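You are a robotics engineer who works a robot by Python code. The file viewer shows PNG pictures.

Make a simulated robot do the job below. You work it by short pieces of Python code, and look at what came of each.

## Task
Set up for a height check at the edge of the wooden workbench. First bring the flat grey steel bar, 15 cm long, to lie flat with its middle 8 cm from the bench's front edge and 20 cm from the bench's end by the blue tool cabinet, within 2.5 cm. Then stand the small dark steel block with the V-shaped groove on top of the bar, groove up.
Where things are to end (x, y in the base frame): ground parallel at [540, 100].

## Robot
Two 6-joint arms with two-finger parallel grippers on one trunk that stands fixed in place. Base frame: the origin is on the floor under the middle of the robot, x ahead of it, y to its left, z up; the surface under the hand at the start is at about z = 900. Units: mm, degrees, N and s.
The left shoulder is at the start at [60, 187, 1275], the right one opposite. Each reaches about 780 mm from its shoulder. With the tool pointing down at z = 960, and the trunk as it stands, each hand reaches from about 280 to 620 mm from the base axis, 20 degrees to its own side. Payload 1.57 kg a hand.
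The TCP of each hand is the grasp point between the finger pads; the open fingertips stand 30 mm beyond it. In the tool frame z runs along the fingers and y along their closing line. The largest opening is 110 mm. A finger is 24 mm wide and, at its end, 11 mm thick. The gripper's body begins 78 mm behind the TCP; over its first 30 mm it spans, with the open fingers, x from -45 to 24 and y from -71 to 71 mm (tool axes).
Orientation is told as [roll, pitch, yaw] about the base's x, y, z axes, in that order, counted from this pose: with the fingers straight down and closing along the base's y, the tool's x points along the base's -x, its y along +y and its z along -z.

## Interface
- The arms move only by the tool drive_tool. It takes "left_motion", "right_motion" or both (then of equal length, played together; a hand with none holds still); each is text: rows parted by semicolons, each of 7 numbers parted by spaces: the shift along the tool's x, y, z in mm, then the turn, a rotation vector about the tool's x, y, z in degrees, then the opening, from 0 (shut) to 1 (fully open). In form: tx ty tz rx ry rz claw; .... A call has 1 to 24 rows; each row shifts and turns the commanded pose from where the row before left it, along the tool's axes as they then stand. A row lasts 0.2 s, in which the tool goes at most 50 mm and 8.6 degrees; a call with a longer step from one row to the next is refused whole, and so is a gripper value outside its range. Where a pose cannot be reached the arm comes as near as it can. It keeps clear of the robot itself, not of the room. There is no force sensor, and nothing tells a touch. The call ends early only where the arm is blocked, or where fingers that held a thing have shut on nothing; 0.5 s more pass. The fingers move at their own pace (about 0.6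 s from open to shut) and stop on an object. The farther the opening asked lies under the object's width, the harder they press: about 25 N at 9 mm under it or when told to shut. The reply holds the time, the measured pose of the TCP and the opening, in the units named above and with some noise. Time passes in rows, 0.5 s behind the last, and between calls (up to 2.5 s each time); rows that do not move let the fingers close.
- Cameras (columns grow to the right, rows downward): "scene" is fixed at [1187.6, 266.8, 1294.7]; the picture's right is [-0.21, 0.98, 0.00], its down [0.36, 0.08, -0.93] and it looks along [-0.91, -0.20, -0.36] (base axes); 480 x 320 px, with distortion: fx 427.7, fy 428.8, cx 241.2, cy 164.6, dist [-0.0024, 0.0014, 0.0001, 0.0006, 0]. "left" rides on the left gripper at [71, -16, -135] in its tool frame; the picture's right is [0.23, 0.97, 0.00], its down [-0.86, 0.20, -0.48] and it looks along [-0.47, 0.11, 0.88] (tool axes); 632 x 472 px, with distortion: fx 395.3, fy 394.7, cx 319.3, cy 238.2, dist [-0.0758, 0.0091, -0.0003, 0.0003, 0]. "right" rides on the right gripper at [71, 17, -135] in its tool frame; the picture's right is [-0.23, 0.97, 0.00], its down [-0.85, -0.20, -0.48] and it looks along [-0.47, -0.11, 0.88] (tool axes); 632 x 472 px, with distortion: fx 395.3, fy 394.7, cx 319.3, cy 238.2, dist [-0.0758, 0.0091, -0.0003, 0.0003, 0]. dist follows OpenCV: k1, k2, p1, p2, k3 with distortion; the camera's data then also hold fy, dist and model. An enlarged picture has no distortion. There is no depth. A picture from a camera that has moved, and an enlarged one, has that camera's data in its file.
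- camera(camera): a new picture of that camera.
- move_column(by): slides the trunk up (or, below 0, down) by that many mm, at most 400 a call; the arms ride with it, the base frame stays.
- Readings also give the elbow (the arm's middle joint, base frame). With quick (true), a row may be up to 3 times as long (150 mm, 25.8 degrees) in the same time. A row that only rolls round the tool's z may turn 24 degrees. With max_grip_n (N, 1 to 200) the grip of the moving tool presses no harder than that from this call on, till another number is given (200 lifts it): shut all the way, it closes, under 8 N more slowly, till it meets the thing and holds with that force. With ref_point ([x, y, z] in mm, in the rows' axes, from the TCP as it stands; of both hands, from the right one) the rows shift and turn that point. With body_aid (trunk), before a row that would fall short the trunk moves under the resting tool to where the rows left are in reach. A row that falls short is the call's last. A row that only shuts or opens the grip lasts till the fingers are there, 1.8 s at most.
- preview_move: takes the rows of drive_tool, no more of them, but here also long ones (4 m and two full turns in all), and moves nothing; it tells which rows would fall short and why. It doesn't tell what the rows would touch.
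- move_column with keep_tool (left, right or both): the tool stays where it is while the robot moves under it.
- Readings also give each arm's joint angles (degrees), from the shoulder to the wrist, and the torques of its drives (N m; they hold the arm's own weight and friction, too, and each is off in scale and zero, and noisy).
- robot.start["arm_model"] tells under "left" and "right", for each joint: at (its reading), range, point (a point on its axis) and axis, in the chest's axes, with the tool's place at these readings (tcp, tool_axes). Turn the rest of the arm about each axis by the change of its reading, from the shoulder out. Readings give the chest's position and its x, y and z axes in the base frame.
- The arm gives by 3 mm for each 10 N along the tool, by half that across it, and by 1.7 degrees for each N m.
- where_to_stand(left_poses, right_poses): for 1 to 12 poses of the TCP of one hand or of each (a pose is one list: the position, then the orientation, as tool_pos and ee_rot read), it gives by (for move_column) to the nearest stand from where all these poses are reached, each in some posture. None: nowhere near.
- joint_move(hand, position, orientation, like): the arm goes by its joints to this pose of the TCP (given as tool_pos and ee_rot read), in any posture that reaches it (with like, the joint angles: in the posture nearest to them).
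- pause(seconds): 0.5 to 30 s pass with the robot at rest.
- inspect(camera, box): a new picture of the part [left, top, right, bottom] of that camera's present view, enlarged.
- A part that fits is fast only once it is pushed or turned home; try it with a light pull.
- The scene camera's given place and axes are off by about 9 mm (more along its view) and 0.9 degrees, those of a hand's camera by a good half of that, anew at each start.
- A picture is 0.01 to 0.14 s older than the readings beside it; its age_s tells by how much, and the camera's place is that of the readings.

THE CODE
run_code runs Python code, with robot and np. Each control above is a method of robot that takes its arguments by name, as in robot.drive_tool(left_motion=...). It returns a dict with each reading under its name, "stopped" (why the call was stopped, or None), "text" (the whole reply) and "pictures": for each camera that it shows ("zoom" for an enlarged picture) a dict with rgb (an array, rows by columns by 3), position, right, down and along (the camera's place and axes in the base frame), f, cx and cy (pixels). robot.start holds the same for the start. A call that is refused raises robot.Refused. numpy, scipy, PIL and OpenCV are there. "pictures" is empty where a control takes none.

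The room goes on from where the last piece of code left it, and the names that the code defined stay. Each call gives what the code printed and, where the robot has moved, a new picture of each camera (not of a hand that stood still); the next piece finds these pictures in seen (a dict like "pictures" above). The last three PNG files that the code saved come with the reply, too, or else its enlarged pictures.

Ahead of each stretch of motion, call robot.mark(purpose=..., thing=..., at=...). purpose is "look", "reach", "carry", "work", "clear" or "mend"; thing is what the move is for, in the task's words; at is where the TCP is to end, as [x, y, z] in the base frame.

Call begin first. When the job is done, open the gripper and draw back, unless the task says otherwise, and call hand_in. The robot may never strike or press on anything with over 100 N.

Request:
begin()

```text
The code runs in /workdir/runs/start0.
t: 0.0
left_tool_pos: [422.9, 248.8, 1224.9]
left_ee_rot: [0.0, -0.1, -0.1]
left_gripper_width: 109.8
left_joint angles: [9.5, 18.4, 0.0, 94.3, 0.0, 67.3, -9.5]
left_joint torques: [0.23, -9.09, 0.04, -4.14, 0.0, 0.0, -0.02]
left_elbow: [177.9, 205.4, 1532.4]
right_tool_pos: [463.9, -73.1, 1131.8]
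right_ee_rot: [0.0, 0.2, 0.0]
right_gripper_width: 110.4
right_joint angles: [-15.9, 35.0, 0.0, 89.1, 0.0, 55.9, 15.9]
right_joint torques: [0.59, -10.72, 1.15, -3.45, 0.05, 0.06, 0.1]
right_elbow: [242.5, -133.1, 1489.4]
trunk travel left (down, up): [-803.0, 187.0]
chest position: [0.6, 1.1, 1274.1]
chest axes: [[1.0, 0.0, -0.0014], [0.0, 1.0, -0.0005], [0.0014, 0.0005, 1.0]]
at 0 s; pictures: scene, right, left
```

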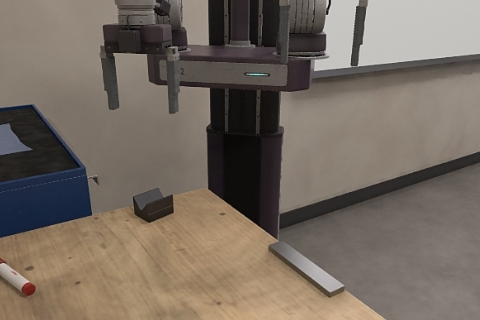

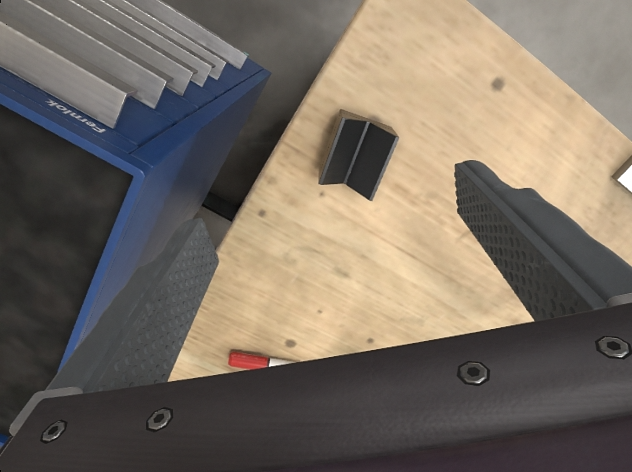

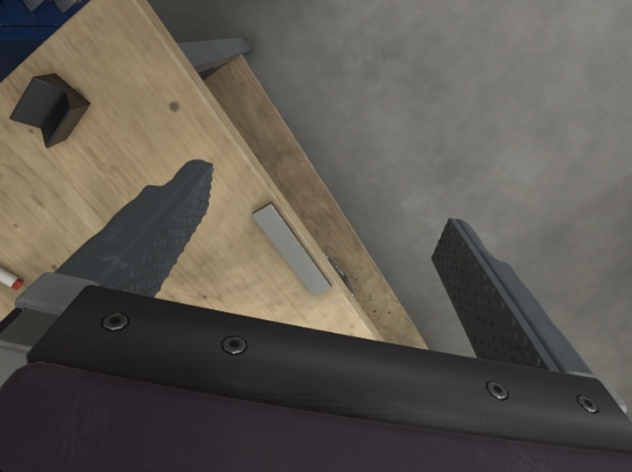

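```python
from PIL import Image
import cv2, json
S=robot.start
print(S.keys())
for k,p in S['pictures'].items():
    print(k,{a:b for a,b in p.items() if a!='rgb'})
print(S['arm_model'])
def save(p,n,s=1):
    im=Image.fromarray(np.array(p['rgb'],dtype=np.uint8))
    if s!=1: im=im.resize((int(im.width*s),int(im.height*s)),Image.LANCZOS)
    im.save(n)
z1=robot.inspect(camera='scene',box=[250,220,370,310]); 
z2=robot.inspect(camera='scene',box=[115,170,215,245]); 
z3=robot.inspect(camera='left',box=[220,180,390,310]); 
print(z1['text'])
for z in (z1,z2,z3): print({a:(b if a!='rgb' else b.shape) for a,b in z['pictures']['zoom'].items()})
```

```text
dict_keys(['stopped', 'text', 't', 'left_tool_pos', 'left_ee_rot', 'left_gripper_width', 'left_joint angles', 'left_joint torques', 'left_elbow', 'right_tool_pos', 'right_ee_rot', 'right_gripper_width', 'right_joint angles', 'right_joint torques', 'right_elbow', 'trunk travel left (down, up)', 'chest position', 'chest axes', 'pictures', 'arm_model'])
scene {'position': array([1187.6,  266.8, 1294.7]), 'right': array([-0.2122,  0.9772,  0.    ]), 'down': array([ 0.3552,  0.0771, -0.9316]), 'along': array([-0.9104, -0.1977, -0.3635]), 'f': 427.7, 'cx': 241.2, 'cy': 164.6, 'fy': 428.8, 'dist': array([-0.0024,  0.0014,  0.0001,  0.0006,  0.    ]), 'model': 'radial', 'age_s': 0.025}
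right {'position': array([ 392.9,  -56.2, 1267.6]), 'right': array([ 0.2266,  0.974 , -0.0013]), 'down': array([ 0.8559, -0.1985,  0.4775]), 'along': array([ 0.4649, -0.1093, -0.8786]), 'f': 395.3, 'cx': 319.3, 'cy': 238.2, 'fy': 394.7, 'dist': array([-0.0758,  0.0091, -0.0003,  0.0003,  0.    ]), 'model': 'radial', 'age_s': 0.045}
left {'position': array([ 352.5,  231.2, 1360.4]), 'right': array([-2.258e-01,  9.742e-01, -8.000e-04]), 'down': array([0.8556, 0.1987, 0.4781]), 'along': array([ 0.4659,  0.1073, -0.8784]), 'f': 395.3, 'cx': 319.3, 'cy': 238.2, 'fy': 394.7, 'dist': array([-0.0758,  0.0091, -0.0003,  0.0003,  0.    ]), 'model': 'radial', 'age_s': 0.039}
{'left': {'at': [9.47, 18.38, 0.0, 94.26, 0.01, 67.3, -9.51], 'range': [[-129.0, 129.0], [-18.0, 155.0], [0.0, 0.0], [2.0, 147.0], [-164.0, 164.0], [-55.0, 115.0], [-172.0, 172.0]], 'point': [[58.3, 186.8, -99.5], [58.2, 186.7, 0.5], [84.7, 191.1, 81.9], [177.9, 206.7, 261.3], [263.8, 221.0, 261.2], [419.5, 247.0, 195.7], [419.6, 247.0, 125.7]], 'axis': [[-0.0014, -0.0005, 1.0], [-0.1646, 0.9864, 0.0003], [0.0, 0.0, 0.0], [-0.1646, 0.9864, 0.0003], [-0.9109, -0.1521, 0.3837], [-0.1646, 0.9864, 0.0002], [-0.0023, -0.0006, 1.0]], 'slides': [False, False, False, False, False, False, False], 'tcp': [420.0, 247.1, -47.3], 'tool_axes': [[-1.0, 0.0006, -0.0023], [0.0006, 1.0, 0.0006], [0.0023, 0.0006, -1.0]]}, 'right': {'at': [-15.9, 34.98, 0.0, 89.11, -0.01, 55.89, 15.9], 'range': [[-129.0, 129.0], [-18.0, 155.0], [0.0, 0.0], [2.0, 147.0], [-164.0, 164.0], [-55.0, 115.0], [-172.0, 172.0]], 'point': [[58.3, -188.0, -99.7], [58.2, -188.0, 0.3], [105.3, -174.6, 70.6], [241.7, -135.8, 215.6], [323.8, -112.4, 198.3], [460.0, -73.6, 102.7], [460.1, -73.5, 32.7]], 'axis': [[0.0014, 0.0005, -1.0], [-0.2739, 0.9617, 0.0001],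 [0.0, 0.0, 0.0], [-0.2739, 0.9617, 0.0001], [0.7973, 0.2271, -0.5592], [-0.2741, 0.9617, -0.0001], [0.0019, 0.0004, -1.0]], 'slides': [False, False, False, False, False, False, False], 'tcp': [460.5, -73.4, -140.3], 'tool_axes': [[-1.0, -0.0001, -0.0019], [-0.0001, 1.0, 0.0004], [0.0019, 0.0004, -1.0]]}}
3.56 times; it has an f, cx and cy of its own
{'position': array([1187.6,  266.8, 1294.7]), 'right': array([-0.2122,  0.9772,  0.    ]), 'down': array([ 0.3552,  0.0771, -0.9316]), 'along': array([-0.9104, -0.1977, -0.3635]), 'f': 1523.8, 'cx': -5.1, 'cy': -196.9, 'age_s': 0.025, 'rgb': (320, 480, 3)}
{'position': array([1187.6,  266.8, 1294.7]), 'right': array([-0.2122,  0.9772,  0.    ]), 'down': array([ 0.3552,  0.0771, -0.9316]), 'along': array([-0.9104, -0.1977, -0.3635]), 'f': 1828.0, 'cx': 565.7, 'cy': -23.1, 'age_s': 0.025, 'rgb': (320, 480, 3)}
{'position': array([ 352.5,  231.2, 1360.4]), 'right': array([-2.258e-01,  9.742e-01, -8.000e-04]), 'down': array([0.8556, 0.1987, 0.4781]), 'along': array([ 0.4659,  0.1073, -0.8784]), 'f': 1424.1, 'cx': 368.2, 'cy': 211.2, 'age_s': 0.039, 'rgb': (472, 632, 3)}
at 0 s; pictures: 002_zoom.png, 003_zoom.png, 004_zoom.png
```

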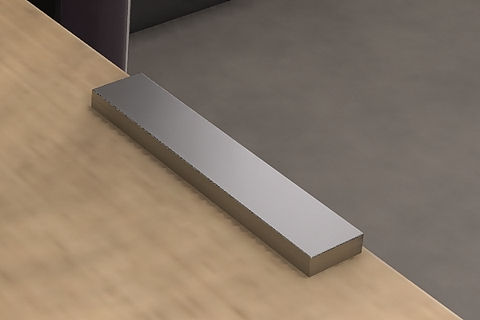

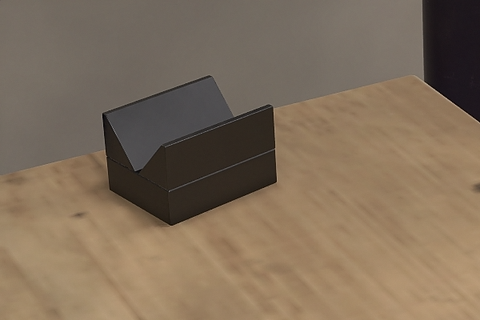

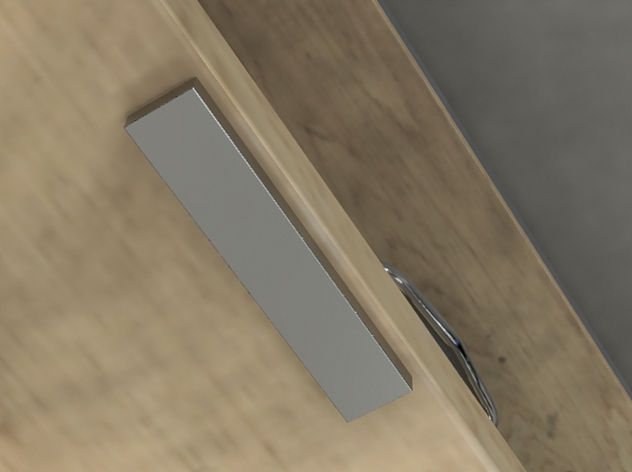

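```python
def ray(p,uv):
    K=np.array([[p['f'],0,p['cx']],[0,p.get('fy',p['f']),p['cy']],[0,0,1]])
    d=np.array(p.get('dist',np.zeros(5)),float)
    n=cv2.undistortPoints(np.array([[uv]],float),K,d)[0,0]
    v=n[0]*np.array(p['right'])+n[1]*np.array(p['down'])+np.array(p['along'])
    return np.array(p['position'],float),v/np.linalg.norm(v)
def onz(p,uv,z):
    o,v=ray(p,uv); return o+v*(z-o[2])/v[2]
def tri(*obs):
    A=np.zeros((3,3));b=np.zeros(3);rs=[]
    for p,uv in obs:
        o,v=ray(p,uv);M=np.eye(3)-np.outer(v,v);A+=M;b+=M@o;rs.append((o,M))
    x=np.linalg.solve(A,b)
    return x,[round(float(np.linalg.norm(M@(x-o))),1) for o,M in rs]
def proj(p,X):
    X=np.atleast_2d(np.array(X,float))-np.array(p['position'])
    c=np.stack([X@np.array(p['right']),X@np.array(p['down']),X@np.array(p['along'])],1)
    K=np.array([[p['f'],0,p['cx']],[0,p.get('fy',p['f']),p['cy']],[0,0,1]])
    return cv2.projectPoints(c,np.zeros(3),np.zeros(3),K,np.array(p.get('dist',np.zeros(5)),float))[0][:,0]
np.set_printoptions(precision=1,suppress=True)
Z1,Z2,Z3=[z['pictures']['zoom'] for z in (z1,z2,z3)]
P0=S['pictures']
sc=[(92,90),(142,73),(364,234),(309,259)]; lc=[(126,126),(194,87),(412,390),(348,422)]
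for a,b in zip(sc,lc):
    print(tri((Z1,a),(Z3,b)), onz(Z1,a,910), onz(Z3,b,910))
z4=robot.inspect(camera='right',box=[295,95,425,215]); Z4=z4['pictures']['zoom']
z5=robot.inspect(camera='left',box=[0,55,130,165]); Z5=z5['pictures']['zoom']
save(P0['scene'],'sc.png',3); save(Z4,'z4.png'); save(Z5,'z5.png')
```

```text
(array([578.1, 188.6, 910.9]), [7.8, 7.8]) [575.8 180.5 910. ] [577.5 196.3 910. ]
(array([557.8, 209.3, 911.1]), [7.6, 7.6]) [555.8 201.5 910. ] [557.6 216.9 910. ]
(array([661.4, 311.7, 913.3]), [7.9, 7.9]) [659.1 304.1 910. ] [664.2 320.5 910. ]
(array([682.2, 290.9, 913.1]), [8.2, 8.2]) [679.7 282.9 910. ] [684.7 299.7 910. ]
at 0 s; pictures: sc.png, z4.png, z5.png
```

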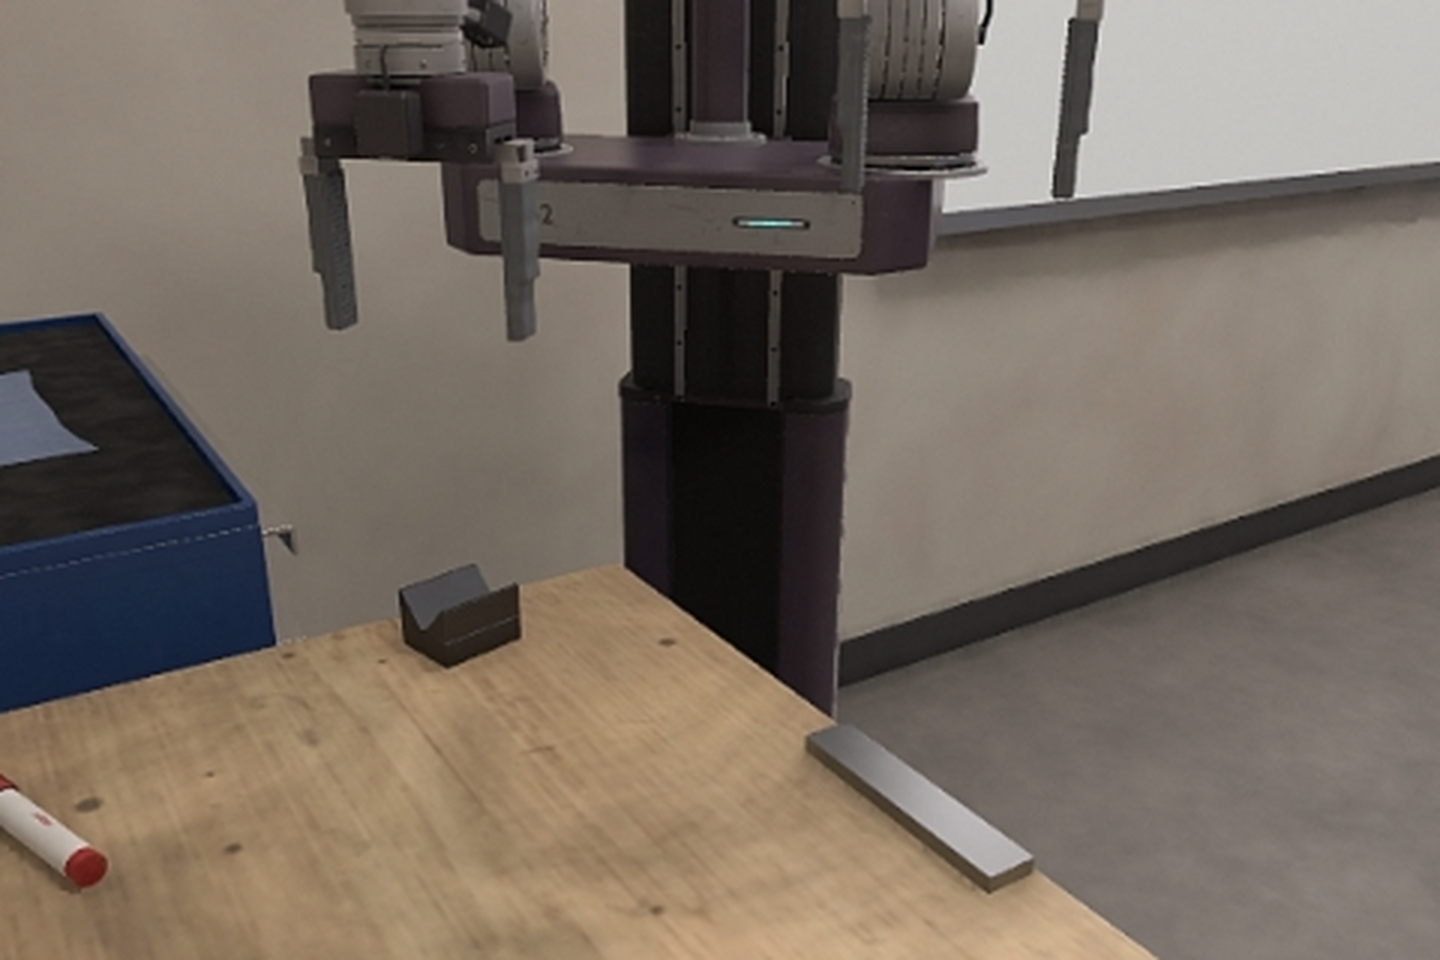

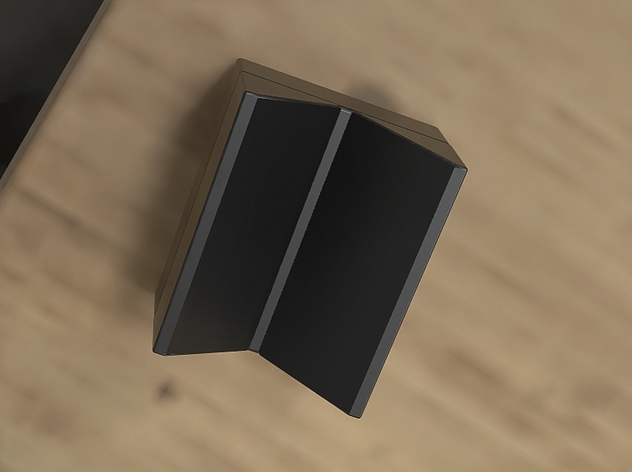

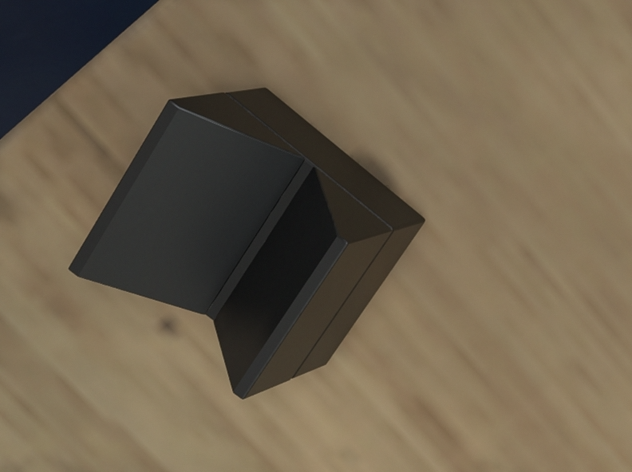

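```python
pts={
'A':[(Z4,(246,91)),(Z5,(169,100)),(Z2,(211,76))],
'B':[(Z4,(467,168)),(Z5,(347,241)),(Z2,(272,105))],
'C':[(Z4,(359,418)),(Z5,(243,399)),(Z2,(166,146))],
'D':[(Z4,(153,351)),(Z5,(69,268)),(Z2,(103,113))],
'A0':[(Z4,(239,58)),(Z5,(266,88))],
'B0':[(Z4,(438,128)),(Z5,(425,220)),(Z2,(276,181))],
'C0':[(Z5,(326,364)),(Z2,(171,225))],
'k1':[(Z4,(165,391)),(Z5,(167,325)),(Z2,(79,215))],
'k2':[(P0['right'],(497.5,84)),(P0['left'],(174,106)),(P0['scene'],(222,213.7))],
}
for k,o in pts.items():
    print(k,tri(*o), tri(*o[:2]))
print('corner',onz(Z2,(415,75),900))
for uv in [(367,0),(300,110),(218,247),(170,378)]: print('end',onz(P0['right'],uv,900))
for uv in [(468,0),(631,138)]: print('front r',onz(P0['right'],uv,900))
for uv in [(140,0),(372,338)]: print('front l',onz(P0['left'],uv,900))
save(P0['right'],'r.png',2); save(P0['left'],'l.png',2)
z6=robot.inspect(camera='scene',box=[90,50,195,120]); Z6=z6['pictures']['zoom']
z7=robot.inspect(camera='scene',box=[265,0,370,70]); Z7=z7['pictures']['zoom']
Image.fromarray(np.hstack([Z6['rgb'],Z7['rgb']])).save('f.png')
```

```text
A (array([460.3, -55.3, 938.6]), [2.5, 4.7, 5.8]) (array([460.3, -53.3, 934.7]), [2.0, 2.0])
B (array([486.2, -13.6, 940.2]), [3.4, 5.5, 7.2]) (array([485.8, -10.2, 937.5]), [2.5, 2.5])
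C (array([536.9, -44.3, 940.9]), [2.9, 5.5, 5.5]) (array([537.4, -42.3, 937.4]), [3.2, 3.2])
D (array([510.7, -86.6, 939.6]), [2.6, 5.4, 5.1]) (array([511.6, -85.6, 934.7]), [3.1, 3.1])
A0 (array([460.8, -53.1, 895. ]), [2.0, 2.0]) (array([460.8, -53.1, 895. ]), [2.0, 2.0])
B0 (array([486.6, -13.5, 901.9]), [3.2, 5.6, 7.5]) (array([486.5, -10.1, 898.2]), [2.2, 2.2])
C0 (array([534.8, -46.6, 900.2]), [5.7, 5.7]) (array([534.8, -46.6, 900.2]), [5.7, 5.7])
k1 (array([535.8, -89.5, 901.3]), [2.8, 5.6, 5.4]) (array([536.9, -88.5, 896.2]), [3.3, 3.3])
k2 (array([469.3,  82.4, 902.8]), [4.6, 6.1, 9.6]) (array([468.4,  87.6, 901.4]), [1.9, 1.9])
corner [353.5   5.1 900. ]
end [380.8 -14.  900. ]
end [454.5 -89.  900. ]
end [ 573.3 -210.7  900. ]
end [ 751.  -346.5  900. ]
front r [398.1  67.3 900. ]
front r [547.7 218.8 900. ]
front l [365.5  43.8 900. ]
front l [749.9 406.7 900. ]
at 0 s; pictures: r.png, l.png, f.png
```

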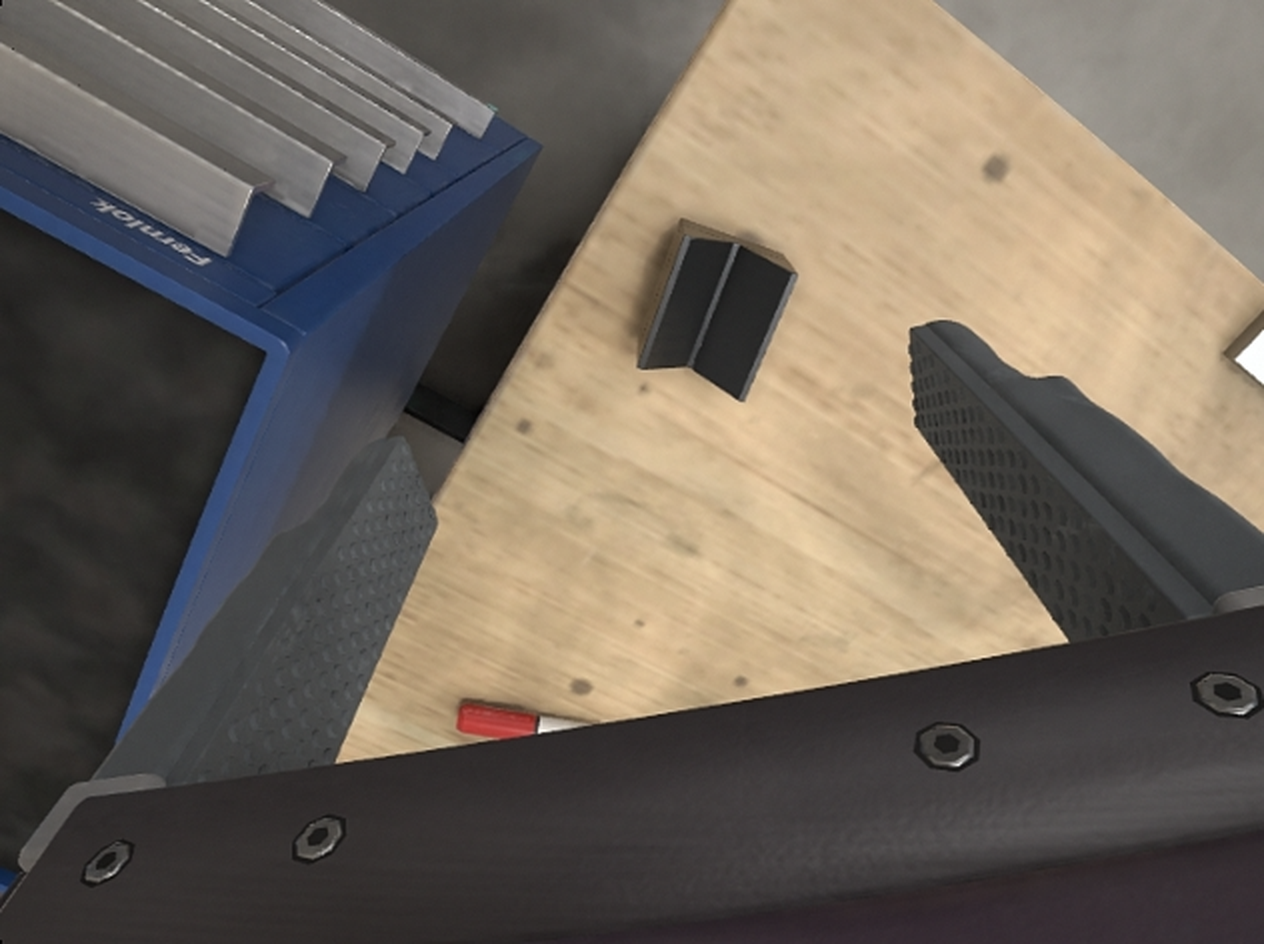

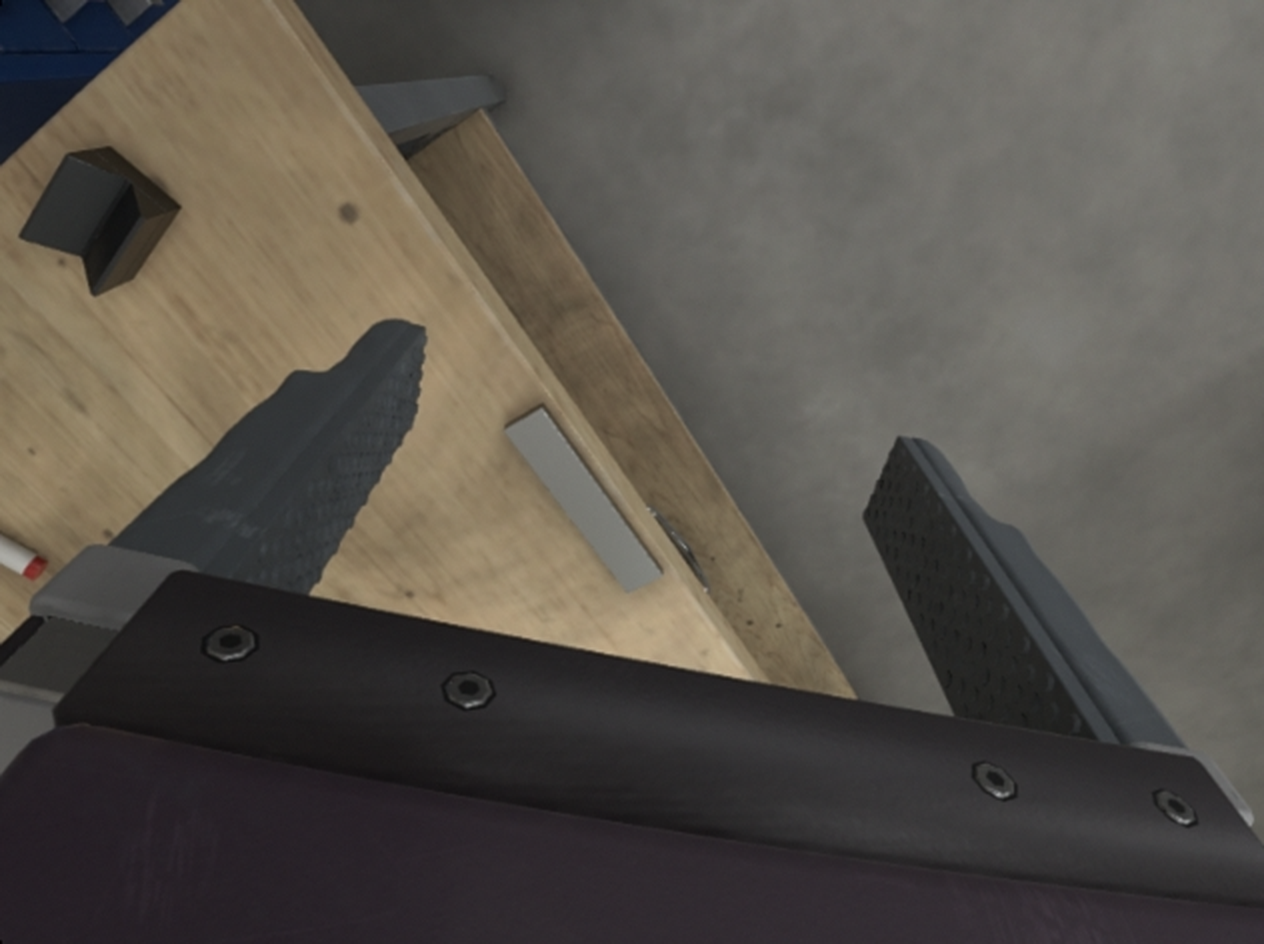

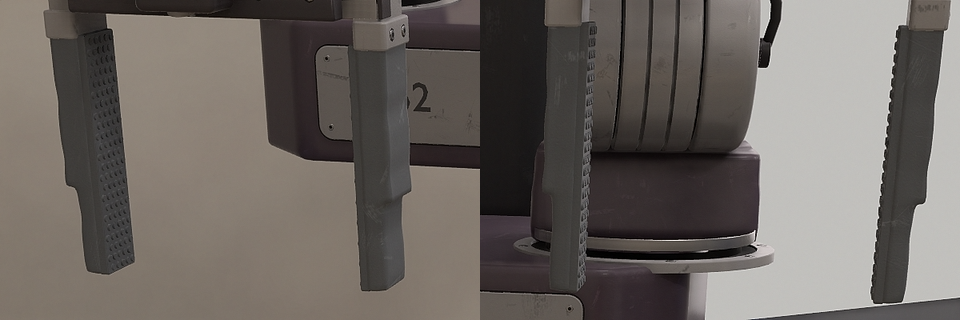

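```python
from scipy.spatial.transform import Rotation as Rot
from scipy.optimize import least_squares
R0=np.diag([-1.,1,-1])
def Rm(rpy): return Rot.from_euler('xyz',rpy,degrees=True).as_matrix()@R0
def pose(r,h): return np.array(r[h+'_tool_pos'],float),Rm(r[h+'_ee_rot'])
for h in ('right','left'):
    p,R=pose(S,h)
    for t in [(12,-55,30),(-12,-55,30),(12,55,30),(-12,55,30)]:
        X=p+R@np.array(t)
        print(h,t,proj(P0[h],X), proj(Z6 if h=='right' else Z7,X))
za=robot.inspect(camera='right',box=[165,200,265,275])['pictures']['zoom']
zb=robot.inspect(camera='right',box=[420,150,520,225])['pictures']['zoom']
zc=robot.inspect(camera='left',box=[150,150,250,225])['pictures']['zoom']
zd=robot.inspect(camera='left',box=[400,200,500,275])['pictures']['zoom']
ims=[]
for z,h in ((za,'right'),(zb,'right'),(zc,'left'),(zd,'left')):
    im=np.ascontiguousarray(z['rgb']).astype(np.uint8).copy(); p,R=pose(S,h)
    for t in [(12,-55,30),(-12,-55,30),(12,55,30),(-12,55,30)]:
        u=proj(z,p+R@np.array(t))[0]; cv2.circle(im,(int(u[0]),int(u[1])),4,(255,0,0),1)
    ims.append(im)
Image.fromarray(np.vstack([np.hstack(ims[:2]),np.hstack(ims[2:])])).save('f.png')
```

```text
right (12, -55, 30) [[196.9 206.9]] [[142.6 254.9]]
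right (-12, -55, 30) [[214.9 250.5]] [[115.1 268.7]]
right (12, 55, 30) [[436.8 154.2]] [[391.2 268.4]]
right (-12, 55, 30) [[441.5 203.8]] [[369.9 282.9]]
left (12, -55, 30) [[204.5 153.3]] [[132.5 264.6]]
left (-12, -55, 30) [[199.4 203.1]] [[126.1 272.7]]
left (12, 55, 30) [[444.6 206.5]] [[425.2 272.9]]
left (-12, 55, 30) [[426.4 250.3]] [[427.5 281.4]]
at 0 s; pictures: f.png
```

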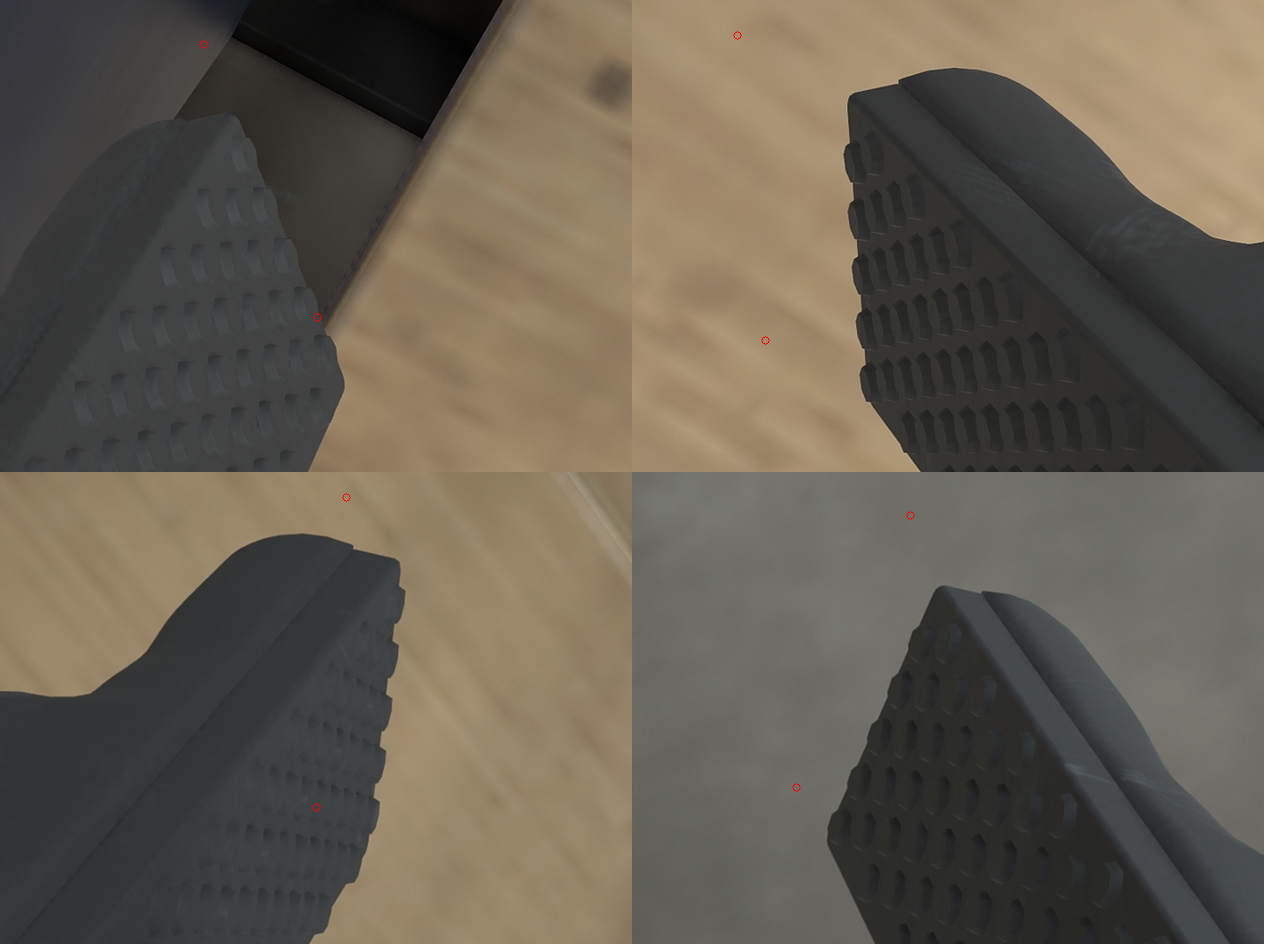

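```python
# observations: (camname, picture, toolR (or None), uv, pointname or fixed xyz, sigma in native px)
OBS=[]
Rl=pose(S,'left')[1]; Rr=pose(S,'right')[1]
def camof(p):
    pos=np.array(p['position'])
    for k in P0:
        if np.linalg.norm(pos-P0[k]['position'])<5: return k
TR={'left':Rl,'right':Rr,'scene':np.eye(3)}
for k,o in pts.items():
    for p,uv in o:
        c=camof(p); OBS.append((c,p,TR[c],uv,k,0.7))
for i,(a,b) in enumerate(zip(sc,lc)):
    OBS.append(('scene',Z1,TR['scene'],a,'b%d'%i,0.6)); OBS.append(('left',Z3,Rl,b,'b%d'%i,0.6))
OBS.append(('right',P0['right'],Rr,(617,179),'b0',1.0))
for n,l in {'k3':[('right',(290.3,343)),('scene',(29.5,267.7))],'k4':[('right',(370.3,340.3)),('scene',(77.4,282.3)),('left',(53.5,266.5))],
  'k5':[('right',(319.7,311.3)),('scene',(69.7,257.7)),('left',(15.3,225.5))],'k6':[('right',(261.7,213)),('scene',(95.7,218))],'k7':[('left',(204.5,297)),('scene',(218.7,303))]}.items():
    for c,uv in l: OBS.append((c,P0[c],TR[c],uv,n,0.8))
pl,pr=pose(S,'left')[0],pose(S,'right')[0]
def tipw(p,R,t): return p+R@np.array(t,float)
hw=11.3;hy=55.7
for z,h,uv,t in [(za,'right',(234,115),(hw,-hy,30)),(za,'right',(344,388),(-hw,-hy,30)),(zb,'right',(849-632,95),(hw,hy,30)),(zb,'right',(868-632,402),(-hw,hy,30)),
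  (zc,'left',(399,560-472),(hw,-hy,30)),(zc,'left',(366,850-472),(-hw,-hy,30)),(zd,'left',(939-632,587-472),(hw,hy,30)),(zd,'left',(828-632,843-472),(-hw,hy,30))]:
    p,R=pose(S,h); OBS.append((h,z,R,uv,tipw(p,R,t),2.0))
for z,h,uv,t in [(Z6,'right',(134,262),(hw,-hy,30)),(Z6,'right',(109,274),(-hw,-hy,30)),(Z6,'right',(361,290),(-hw,hy,30)),(Z7,'left',(578-480,293),(-hw,-hy,30)),(Z7,'left',(873-480,303),(-hw,hy,30))]:
    p,R=pose(S,h); OBS.append(('scene',z,np.eye(3),uv,tipw(p,R,t),0.8))
def corr(p,T,d):
    q=dict(p); dR=Rot.from_rotvec(T@np.radians(d[3:])).as_matrix()
    q['position']=np.array(p['position'])+T@d[:3]
    for k in ('right','down','along'): q[k]=dR@np.array(p[k])
    return q
def bundle():
    names=sorted({o[4] for o in OBS if isinstance(o[4],str)})
    X0=[]
    for n in names:
        oo=[(o[1],o[3]) for o in OBS if isinstance(o[4],str) and o[4]==n]
        X0.append(tri(*oo)[0] if len(oo)>1 else onz(*oo[0],905))
    cams=['scene','left','right']
    def res(x):
        D={c:x[6*i:6*i+6] for i,c in enumerate(cams)}; zt=x[18]
        X=dict(zip(names,x[19:].reshape(-1,3))); r=[]
        for c,p,T,uv,n,s in OBS:
            u=proj(corr(p,T,D[c]),X[n] if isinstance(n,str) else n)[0]
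            r+=list((u-np.array(uv))/(p['f']/400)/s)
        for c in cams:
            k=1 if c=='scene' else .6
            r+=list(D[c][:3]/(7*k))+list(D[c][3:]/(.6*k))
        for n in names:
            if n[0]=='k' or n in('A0','B0','C0','D0'): r.append((X[n][2]-zt)/0.4)
        r.append((zt-900)/4)
        for g in (['b0','b1','b2','b3'],list('ABCD')):
            m=np.mean([X[n][2] for n in g]); r+=[(X[n][2]-m)/.3 for n in g]
        r.append((np.linalg.norm(X['b0']-X['b3'])-149.5)/1.); r.append((np.linalg.norm(X['b1']-X['b2'])-149.5)/1.)
        return np.array(r)
    s=least_squares(res,np.r_[np.zeros(18),900,np.ravel(X0)])
    D={c:s.x[6*i:6*i+6] for i,c in enumerate(cams)}
    print('rms',np.sqrt(np.mean(s.fun**2)),'max',np.abs(s.fun).max(),'zt',s.x[18]); print(D)
    return D,dict(zip(names,s.x[19:].reshape(-1,3))),s.x[18]
D,X,zt=bundle()
for k,v in X.items(): print(k,v)
bc=np.mean([X['b%d'%i] for i in range(4)],0); d=X['b3']+X['b2']-X['b0']-X['b1']; print('bar',bc,np.degrees(np.arctan2(d[1],d[0])),np.linalg.norm(d)/2,np.linalg.norm(X['b0']-X['b1']))
vc=np.mean([X[k] for k in 'ABCD'],0); d=X['C']+X['D']-X['A']-X['B']; print('V',vc,np.degrees(np.arctan2(d[1],d[0])),np.linalg.norm(d)/2,np.linalg.norm(X['A']-X['B']))
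cs=lambda p:corr(p,np.eye(3),D['scene'])
print('corner',onz(cs(Z2),(415,75),zt), onz(cs(P0['scene']),(385,319),zt), onz(cs(P0['scene']),(0,237.5),zt))
for uv in [(367,0),(218,247),(468,0),(631,138)]: print(onz(corr(P0['right'],Rr,D['right']),uv,zt))
```

```text
rms 0.411600600952567 max 2.4287868564443458 zt 900.0390333953861
{'scene': array([17. ,  8.3,  7. ,  0.4,  0.2, -0.1]), 'left': array([ 4. , -4. , -1.6,  0.3,  0. , -0.5]), 'right': array([ 1.7, -3.6,  7.3,  0.1,  0.4,  0. ])}
A [455.9 -57.7 939. ]
A0 [456.2 -57.5 900. ]
B [481.6 -15.8 939.1]
B0 [482.1 -15.8 900.1]
C [532.4 -47.  939.1]
C0 [532.3 -46.8 900. ]
D [506.3 -89.  939. ]
b0 [575.  191.4 909. ]
b1 [554.4 212.3 909. ]
b2 [660.5 317.4 909. ]
b3 [681.4 296.2 909. ]
k1 [531.4 -92.1 900. ]
k2 [464.6  80.7 900. ]
k3 [ 711.5 -172.7  900. ]
k4 [728.6 -77.8 900.1]
k5 [ 671.9 -127.1  900.1]
k6 [ 537.7 -155.4  900. ]
k7 [727.3 143.2 900.1]
bar [617.8 254.3 909. ] 44.6553276671048 149.35755282847032 29.303639940646313
V [494.  -52.4 939.1] -31.719664363497248 59.50472008891491 49.076830878121875
corner [350.2  12.9 900. ] [709.3 370.9 900. ] [ 642.3 -284.8  900. ]
[376.9 -19.4 900. ]
[ 564.9 -211.9  900. ]
[393.8  60.2 900. ]
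[539.9 207.4 900. ]
at 0 s; pictures: none, as the robot has not moved
```

```python
from scipy.spatial.transform import Slerp
CMD={'left':[np.array([423.,248.6,1225.]),Rm([0,0,0]),1.0],'right':[np.array([463.7,-73.1,1132.]),Rm([0,0,0]),1.0]}
def rows(h,poses):
    p,R,_=CMD[h]; out=[]
    for q,Q,g in poses:
        t=R.T@(q-p); w=np.degrees(Rot.from_matrix(R.T@Q).as_rotvec())
        out.append(' '.join('%.3f'%v for v in [*t,*w,g])); p,R=q,Q
    return '; '.join(out)
def ease(n):
    t=np.arange(1,n+1)/n; return 0.5*(1-np.cos(np.pi*t))
def bez(P,s):
    P=[np.array(a,float) for a in P]
    while len(P)>1: P=[(1-s)*a+s*b for a,b in zip(P[:-1],P[1:])]
    return P[0]
def path(st,ctrl,Q,g,n,rr=(0,1),gr=(0,1)):
    p,R,g0=st; sl=Slerp([0,1],Rot.from_matrix([R,Q]))
    ss=np.linspace(0,1,400); pp=np.array([bez([p]+list(ctrl),s) for s in ss]); L=np.r_[0,np.cumsum(np.linalg.norm(np.diff(pp,axis=0),axis=1))]
    f=lambda s,r:float(np.clip((s-r[0])/(r[1]-r[0]),0,1))
    return [(bez([p]+list(ctrl),np.interp(s*L[-1],L,ss)),sl(f(s,rr)).as_matrix(),g0+(g-g0)*f(s,gr)) for s in ease(n)]
def go(left=None,right=None,**kw):
    a={}
    if left: a['left_motion']=rows('left',left)
    if right: a['right_motion']=rows('right',right)
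    r=robot.drive_tool(**a,**kw)
    for h,pp in (('left',left),('right',right)):
        if pp:
            CMD[h]=list(pp[-1]); print(h,'cmd',CMD[h][0],Rot.from_matrix(CMD[h][1]@R0).as_euler('xyz',degrees=True))
    print(r['stopped']); print(r['text']); return r
def prev(left=None,right=None):
    a={}
    if left: a['left_motion']=rows('left',left)
    if right: a['right_motion']=rows('right',right)
    print(robot.preview_move(**a)['text'])
Qb=Rm([0,-12,44.7])
tip=np.array([bc[0],bc[1],904.2]); gb=tip-30*Qb[:,2]; pre=gb+np.array([0,0,55])-10*Qb[:,2]
pa=path(CMD['left'],[pre+np.array([-25,-8,150]),pre],Qb,0.55,12)
pl_=np.array([541,99,904.2])-30*Qb[:,2]
prev(left=pa+[(gb,Qb,.55),(gb+[0,0,35],Qb,.3),(pl_+[0,0,35],Qb,.3),(pl_,Qb,.3)])
print(gb,pre,pl_)
```

```text
every row is in reach
[613.4 249.9 933.5] [611.9 248.5 998.3] [536.6  94.6 933.5]
at 0 s; pictures: scene
```

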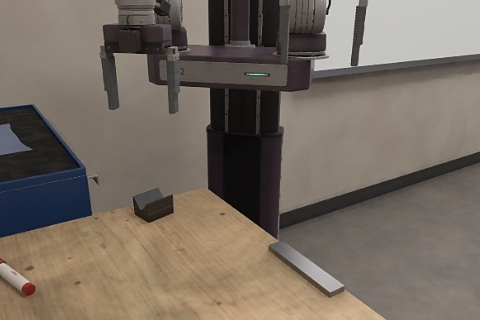

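```python
Qb=Rm([0,-13,44.7])
tip=np.array([bc[0],bc[1],904.4]); gb=tip-30*Qb[:,2]; pre=gb-55*Qb[:,2]
pa=path(CMD['left'],[pre-120*Qb[:,2],pre],Qb,0.55,11)
print([round(float(np.linalg.norm(q-243*Q[:,2]-[59,187,1275]))) for q,Q,g in pa])
robot.mark(purpose='reach',thing='flat grey steel bar',at=[float(v) for v in gb])
r=go(left=pa)
```

```text
[418, 423, 431, 442, 455, 470, 485, 496, 504, 508, 509]
left cmd [604.2 240.9 987.2] [ -0.  -13.   44.7]
None
t: 3.5
left_tool_pos: [603.9, 240.7, 987.2]
left_ee_rot: [0.0, -13.0, 44.9]
left_gripper_width: 61.9
left_joint angles: [1.6, 69.0, 0.0, 56.7, -12.4, 45.2, 51.3]
left_joint torques: [0.54, -14.83, 0.06, -4.12, -0.07, -0.14, -0.05]
left_elbow: [335.4, 195.0, 1344.8]
right_tool_pos: [464.0, -72.9, 1132.1]
right_ee_rot: [-0.1, 0.2, 0.0]
right_gripper_width: 110.4
right_joint angles: [-16.0, 34.9, 0.0, 89.2, 0.0, 56.0, 16.0]
right_joint torques: [0.66, -11.01, 1.13, -3.35, 0.07, 0.15, 0.15]
right_elbow: [243.8, -133.0, 1489.5]
left joints allow a turn about the tool's z of: [220.0, -120.0]
trunk travel left (down, up): [-803.0, 187.0]
chest position: [2.8, 0.9, 1274.7]
chest axes: [[1.0, 0.0, -0.002], [0.0, 1.0, -0.0004], [0.002, 0.0004, 1.0]]
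at 4 s; pictures: scene, left
```

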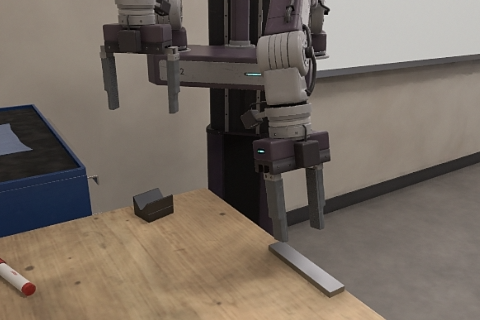

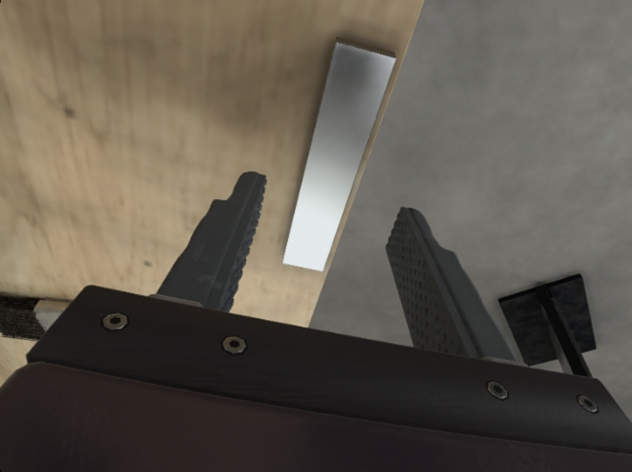

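```python
r1=r; L1=seen['left']; T1=pose(r1,'left')[1]
for i in range(4): print(proj(corr(L1,T1,D['left']),X['b%d'%i]))
ze=robot.inspect(camera='left',box=[310,15,420,97])['pictures']['zoom']
zf=robot.inspect(camera='left',box=[250,220,360,302])['pictures']['zoom']
zg=robot.inspect(camera='scene',box=[250,180,355,250])['pictures']['zoom']
zh=robot.inspect(camera='scene',box=[150,0,420,180])['pictures']['zoom']
Image.fromarray(np.hstack([ze['rgb'],zf['rgb']])).save('f.png'); save(zg,'g.png',2); save(zh,'h.png',2)
```

```text
[[334.3  43.5]]
[[394.4  60. ]]
[[321.  272.3]]
[[279.7 263.6]]
at 4 s; pictures: f.png, g.png, h.png
```

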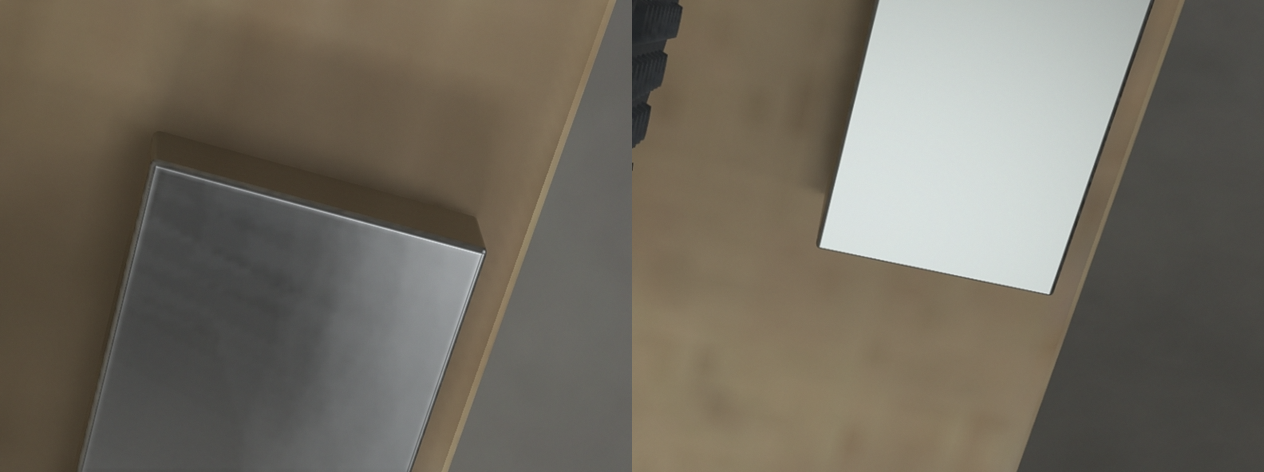

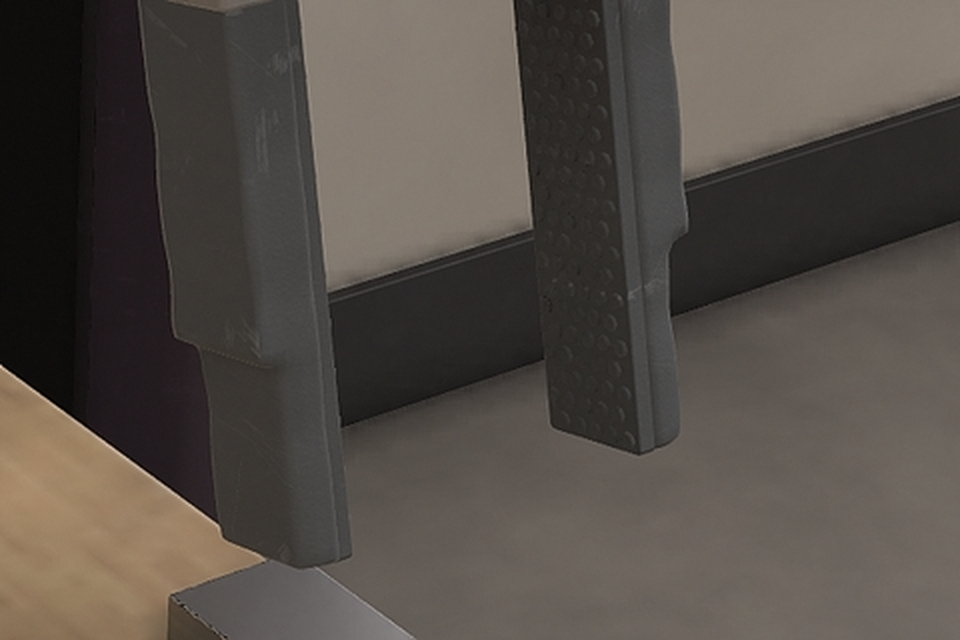

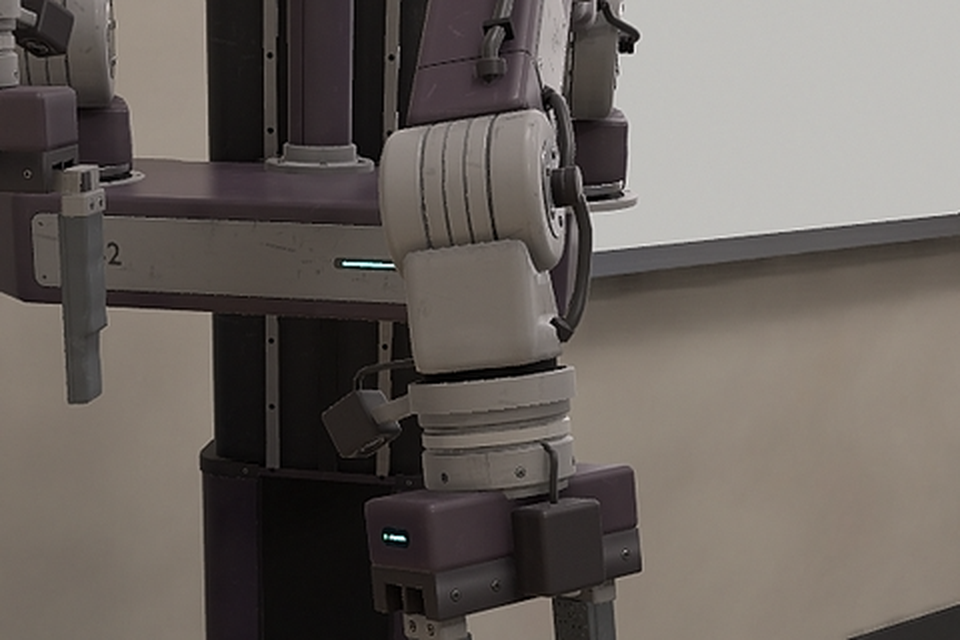

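```python
for p,uv,n in [(ze,(153,163),'b0'),(ze,(485,251),'b1'),(zf,(1052-632,295),'b2'),(zf,(818-632,247),'b3'),(L1,(69.5,111.5),'k2'),(L1,(148,264),'k7')]:
    if n=='k2': continue
    OBS.append(('left',p,T1,uv,n,0.7))
p1=pose(r1,'left')[0]; w=61.9/2+.7
for uv,t in [((551,427),(hw,w,30)),((639,455),(-hw,w,30)),((352,557),(-hw,-w,30))]:
    print(proj(cs(zg),tipw(p1,T1,t))*2,uv)
    OBS.append(('scene',zg,np.eye(3),(uv[0]/2,uv[1]/2),tipw(p1,T1,t),0.6))
D,X,zt=bundle()
bc=np.mean([X['b%d'%i] for i in range(4)],0); d=X['b3']+X['b2']-X['b0']-X['b1']; print('bar',bc,np.degrees(np.arctan2(d[1],d[0])),np.linalg.norm(d)/2,np.linalg.norm(X['b0']-X['b1']))
vc=np.mean([X[k] for k in 'ABCD'],0); print(vc)
print('cabinet',tri((cs(P0['scene']),(85,168)),(corr(P0['right'],Rr,D['right']),(145,172))))
# bar thickness
for z in (899,900,901): print(z,proj(cs(Z1),[X['b3'][0],X['b3'][1],z]))
```

```text
[[556.7 427.8]] (551, 427)
[[643.3 455.4]] (639, 455)
[[358.1 557.3]] (352, 557)
rms 7.644292104855004 max 55.78654544733603 zt 918.8377529754013
{'scene': array([-17.6,  77.3, -42.1,  -3.6,   2.6,   4.5]), 'left': array([ 13.5, -10.2,  -9.7,   0.1,  -0.6,  -1.4]), 'right': array([ 4.3, -3.5,  8.3,  0.2, -0.6, -0.9])}
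bar [614.7 249.8 911.9] 46.05886681509986 153.52017365611434 29.226188092376752
[492.3 -51.7 952.4]
cabinet (array([ 460. , -214.7,  986.4]), [8.2, 8.2])
899 [[295.3 294.4]]
900 [[295.3 292.1]]
901 [[295.4 289.8]]
at 4 s; pictures: none, as the robot has not moved
```

```python
OBS=[o for o in OBS if not (o[1] is L1 and isinstance(o[4],str) and o[4]=='k7')]
D,X,zt=bundle()
bc=np.mean([X['b%d'%i] for i in range(4)],0); d=X['b3']+X['b2']-X['b0']-X['b1']; print('bar',bc,np.degrees(np.arctan2(d[1],d[0])),np.linalg.norm(d)/2,np.linalg.norm(X['b0']-X['b1']))
vc=np.mean([X[k] for k in 'ABCD'],0); print(vc)
print('cabinet',tri((cs(P0['scene']),(85,168)),(corr(P0['right'],Rr,D['right']),(145,172))))
for z in (899,900,901,902): print(z,proj(cs(Z1),[X['b3'][0],X['b3'][1],z]))
print(proj(corr(L1,T1,D['left']),X['k7']))
```

```text
rms 0.41976939755359705 max 2.3535490167955984 zt 899.3411057191141
{'scene': array([16.5, 10.3,  7.1,  0.4,  0.2, -0. ]), 'left': array([ 3.2, -4. , -1.9,  0.3,  0.3, -0.6]), 'right': array([ 1.3, -3.6,  7.2,  0.2,  0.5, -0. ])}
bar [616.6 254.6 908.1] 44.97901899559775 149.27638647788655 29.3762873738404
[493.7 -52.5 938.6]
cabinet (array([ 455.7, -218.4,  966.9]), [0.9, 0.9])
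899 [[308.1 277. ]]
900 [[308.3 275. ]]
901 [[308.5 273. ]]
902 [[308.7 270.9]]
[[ 67.6 112.3]]
at 4 s; pictures: none, as the robot has not moved
```

```python
OBS.append(('left',L1,T1,(69.5,111.5),'k7',1.5))
Qb=Rm([0,-13,44.9])
tip=np.array([616.9,254.8,903.9]); gb=tip-30*Qb[:,2]
pa=path(CMD['left'],[gb],Qb,0.45,5)
robot.mark(purpose='reach',thing='flat grey steel bar',at=[float(v) for v in gb])
r=go(left=pa+[(gb,Qb,0.0)])
```

```text
left cmd [612.1 250.  933.1] [  0.  -13.   44.9]
None
t: 5.7
left_tool_pos: [611.2, 249.0, 934.5]
left_ee_rot: [0.0, -13.0, 44.9]
left_gripper_width: 29.8
left_joint angles: [2.6, 79.9, 0.0, 45.7, -12.2, 45.2, 50.1]
left_joint torques: [0.55, -15.28, 0.01, -4.35, 0.02, -0.14, -0.1]
left_elbow: [343.8, 201.1, 1294.1]
right_tool_pos: [464.1, -72.9, 1132.1]
right_ee_rot: [-0.1, 0.2, 0.0]
right_gripper_width: 110.4
right_joint angles: [-16.0, 34.9, 0.0, 89.1, 0.0, 56.0, 16.0]
right_joint torques: [0.46, -10.39, 1.0, -3.48, 0.04, 0.12, 0.09]
right_elbow: [243.8, -133.0, 1489.5]
left joints allow a turn about the tool's z of: [220.0, -120.0]
trunk travel left (down, up): [-803.0, 187.0]
chest position: [2.8, 0.9, 1274.7]
chest axes: [[1.0, 0.0, -0.002], [0.0, 1.0, -0.0004], [0.002, 0.0004, 1.0]]
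at 6 s; pictures: scene, left
```

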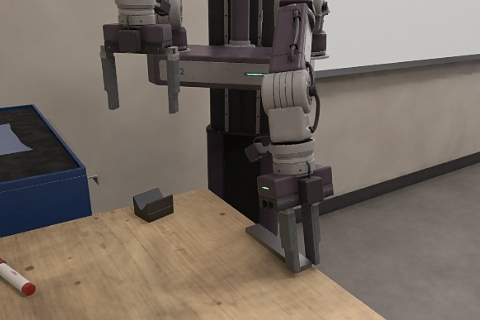

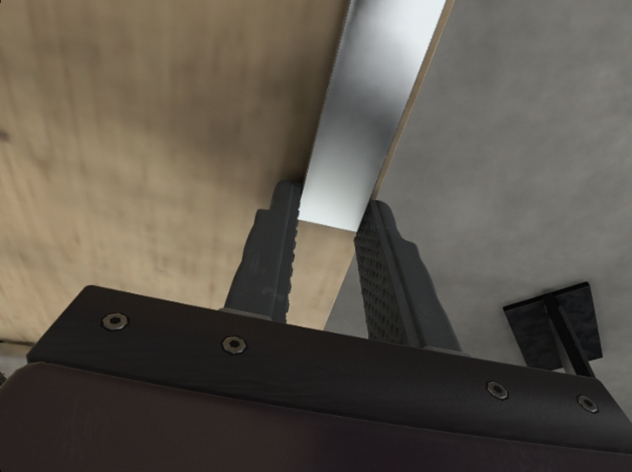

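```python
r2=r; L2=seen['left']; T2=pose(r2,'left')[1]
cl=lambda p,T:corr(p,T,D['left'])
for i in range(4): print(proj(cl(L2,T2),X['b%d'%i]))
print(onz(cl(L2,T2),(300,220),908.3),onz(cl(L2,T2),(357,232),908.3))
zi=robot.inspect(camera='scene',box=[230,205,365,295])['pictures']['zoom']
zj=robot.inspect(camera='left',box=[240,130,440,280])['pictures']['zoom']
save(zi,'g.png',2); save(zj,'h.png')
print(r2['pictures'].keys())
if 'scene' in r2['pictures']: save(r2['pictures']['scene'],'i.png',2)
```

```text
[[336.5  48. ]]
[[417.6  69.5]]
[[321.1 322. ]]
[[271.8 312.5]]
[627.  247.8 908.3] [607.4 267.  908.3]
dict_keys([])
at 6 s; pictures: g.png, h.png
```

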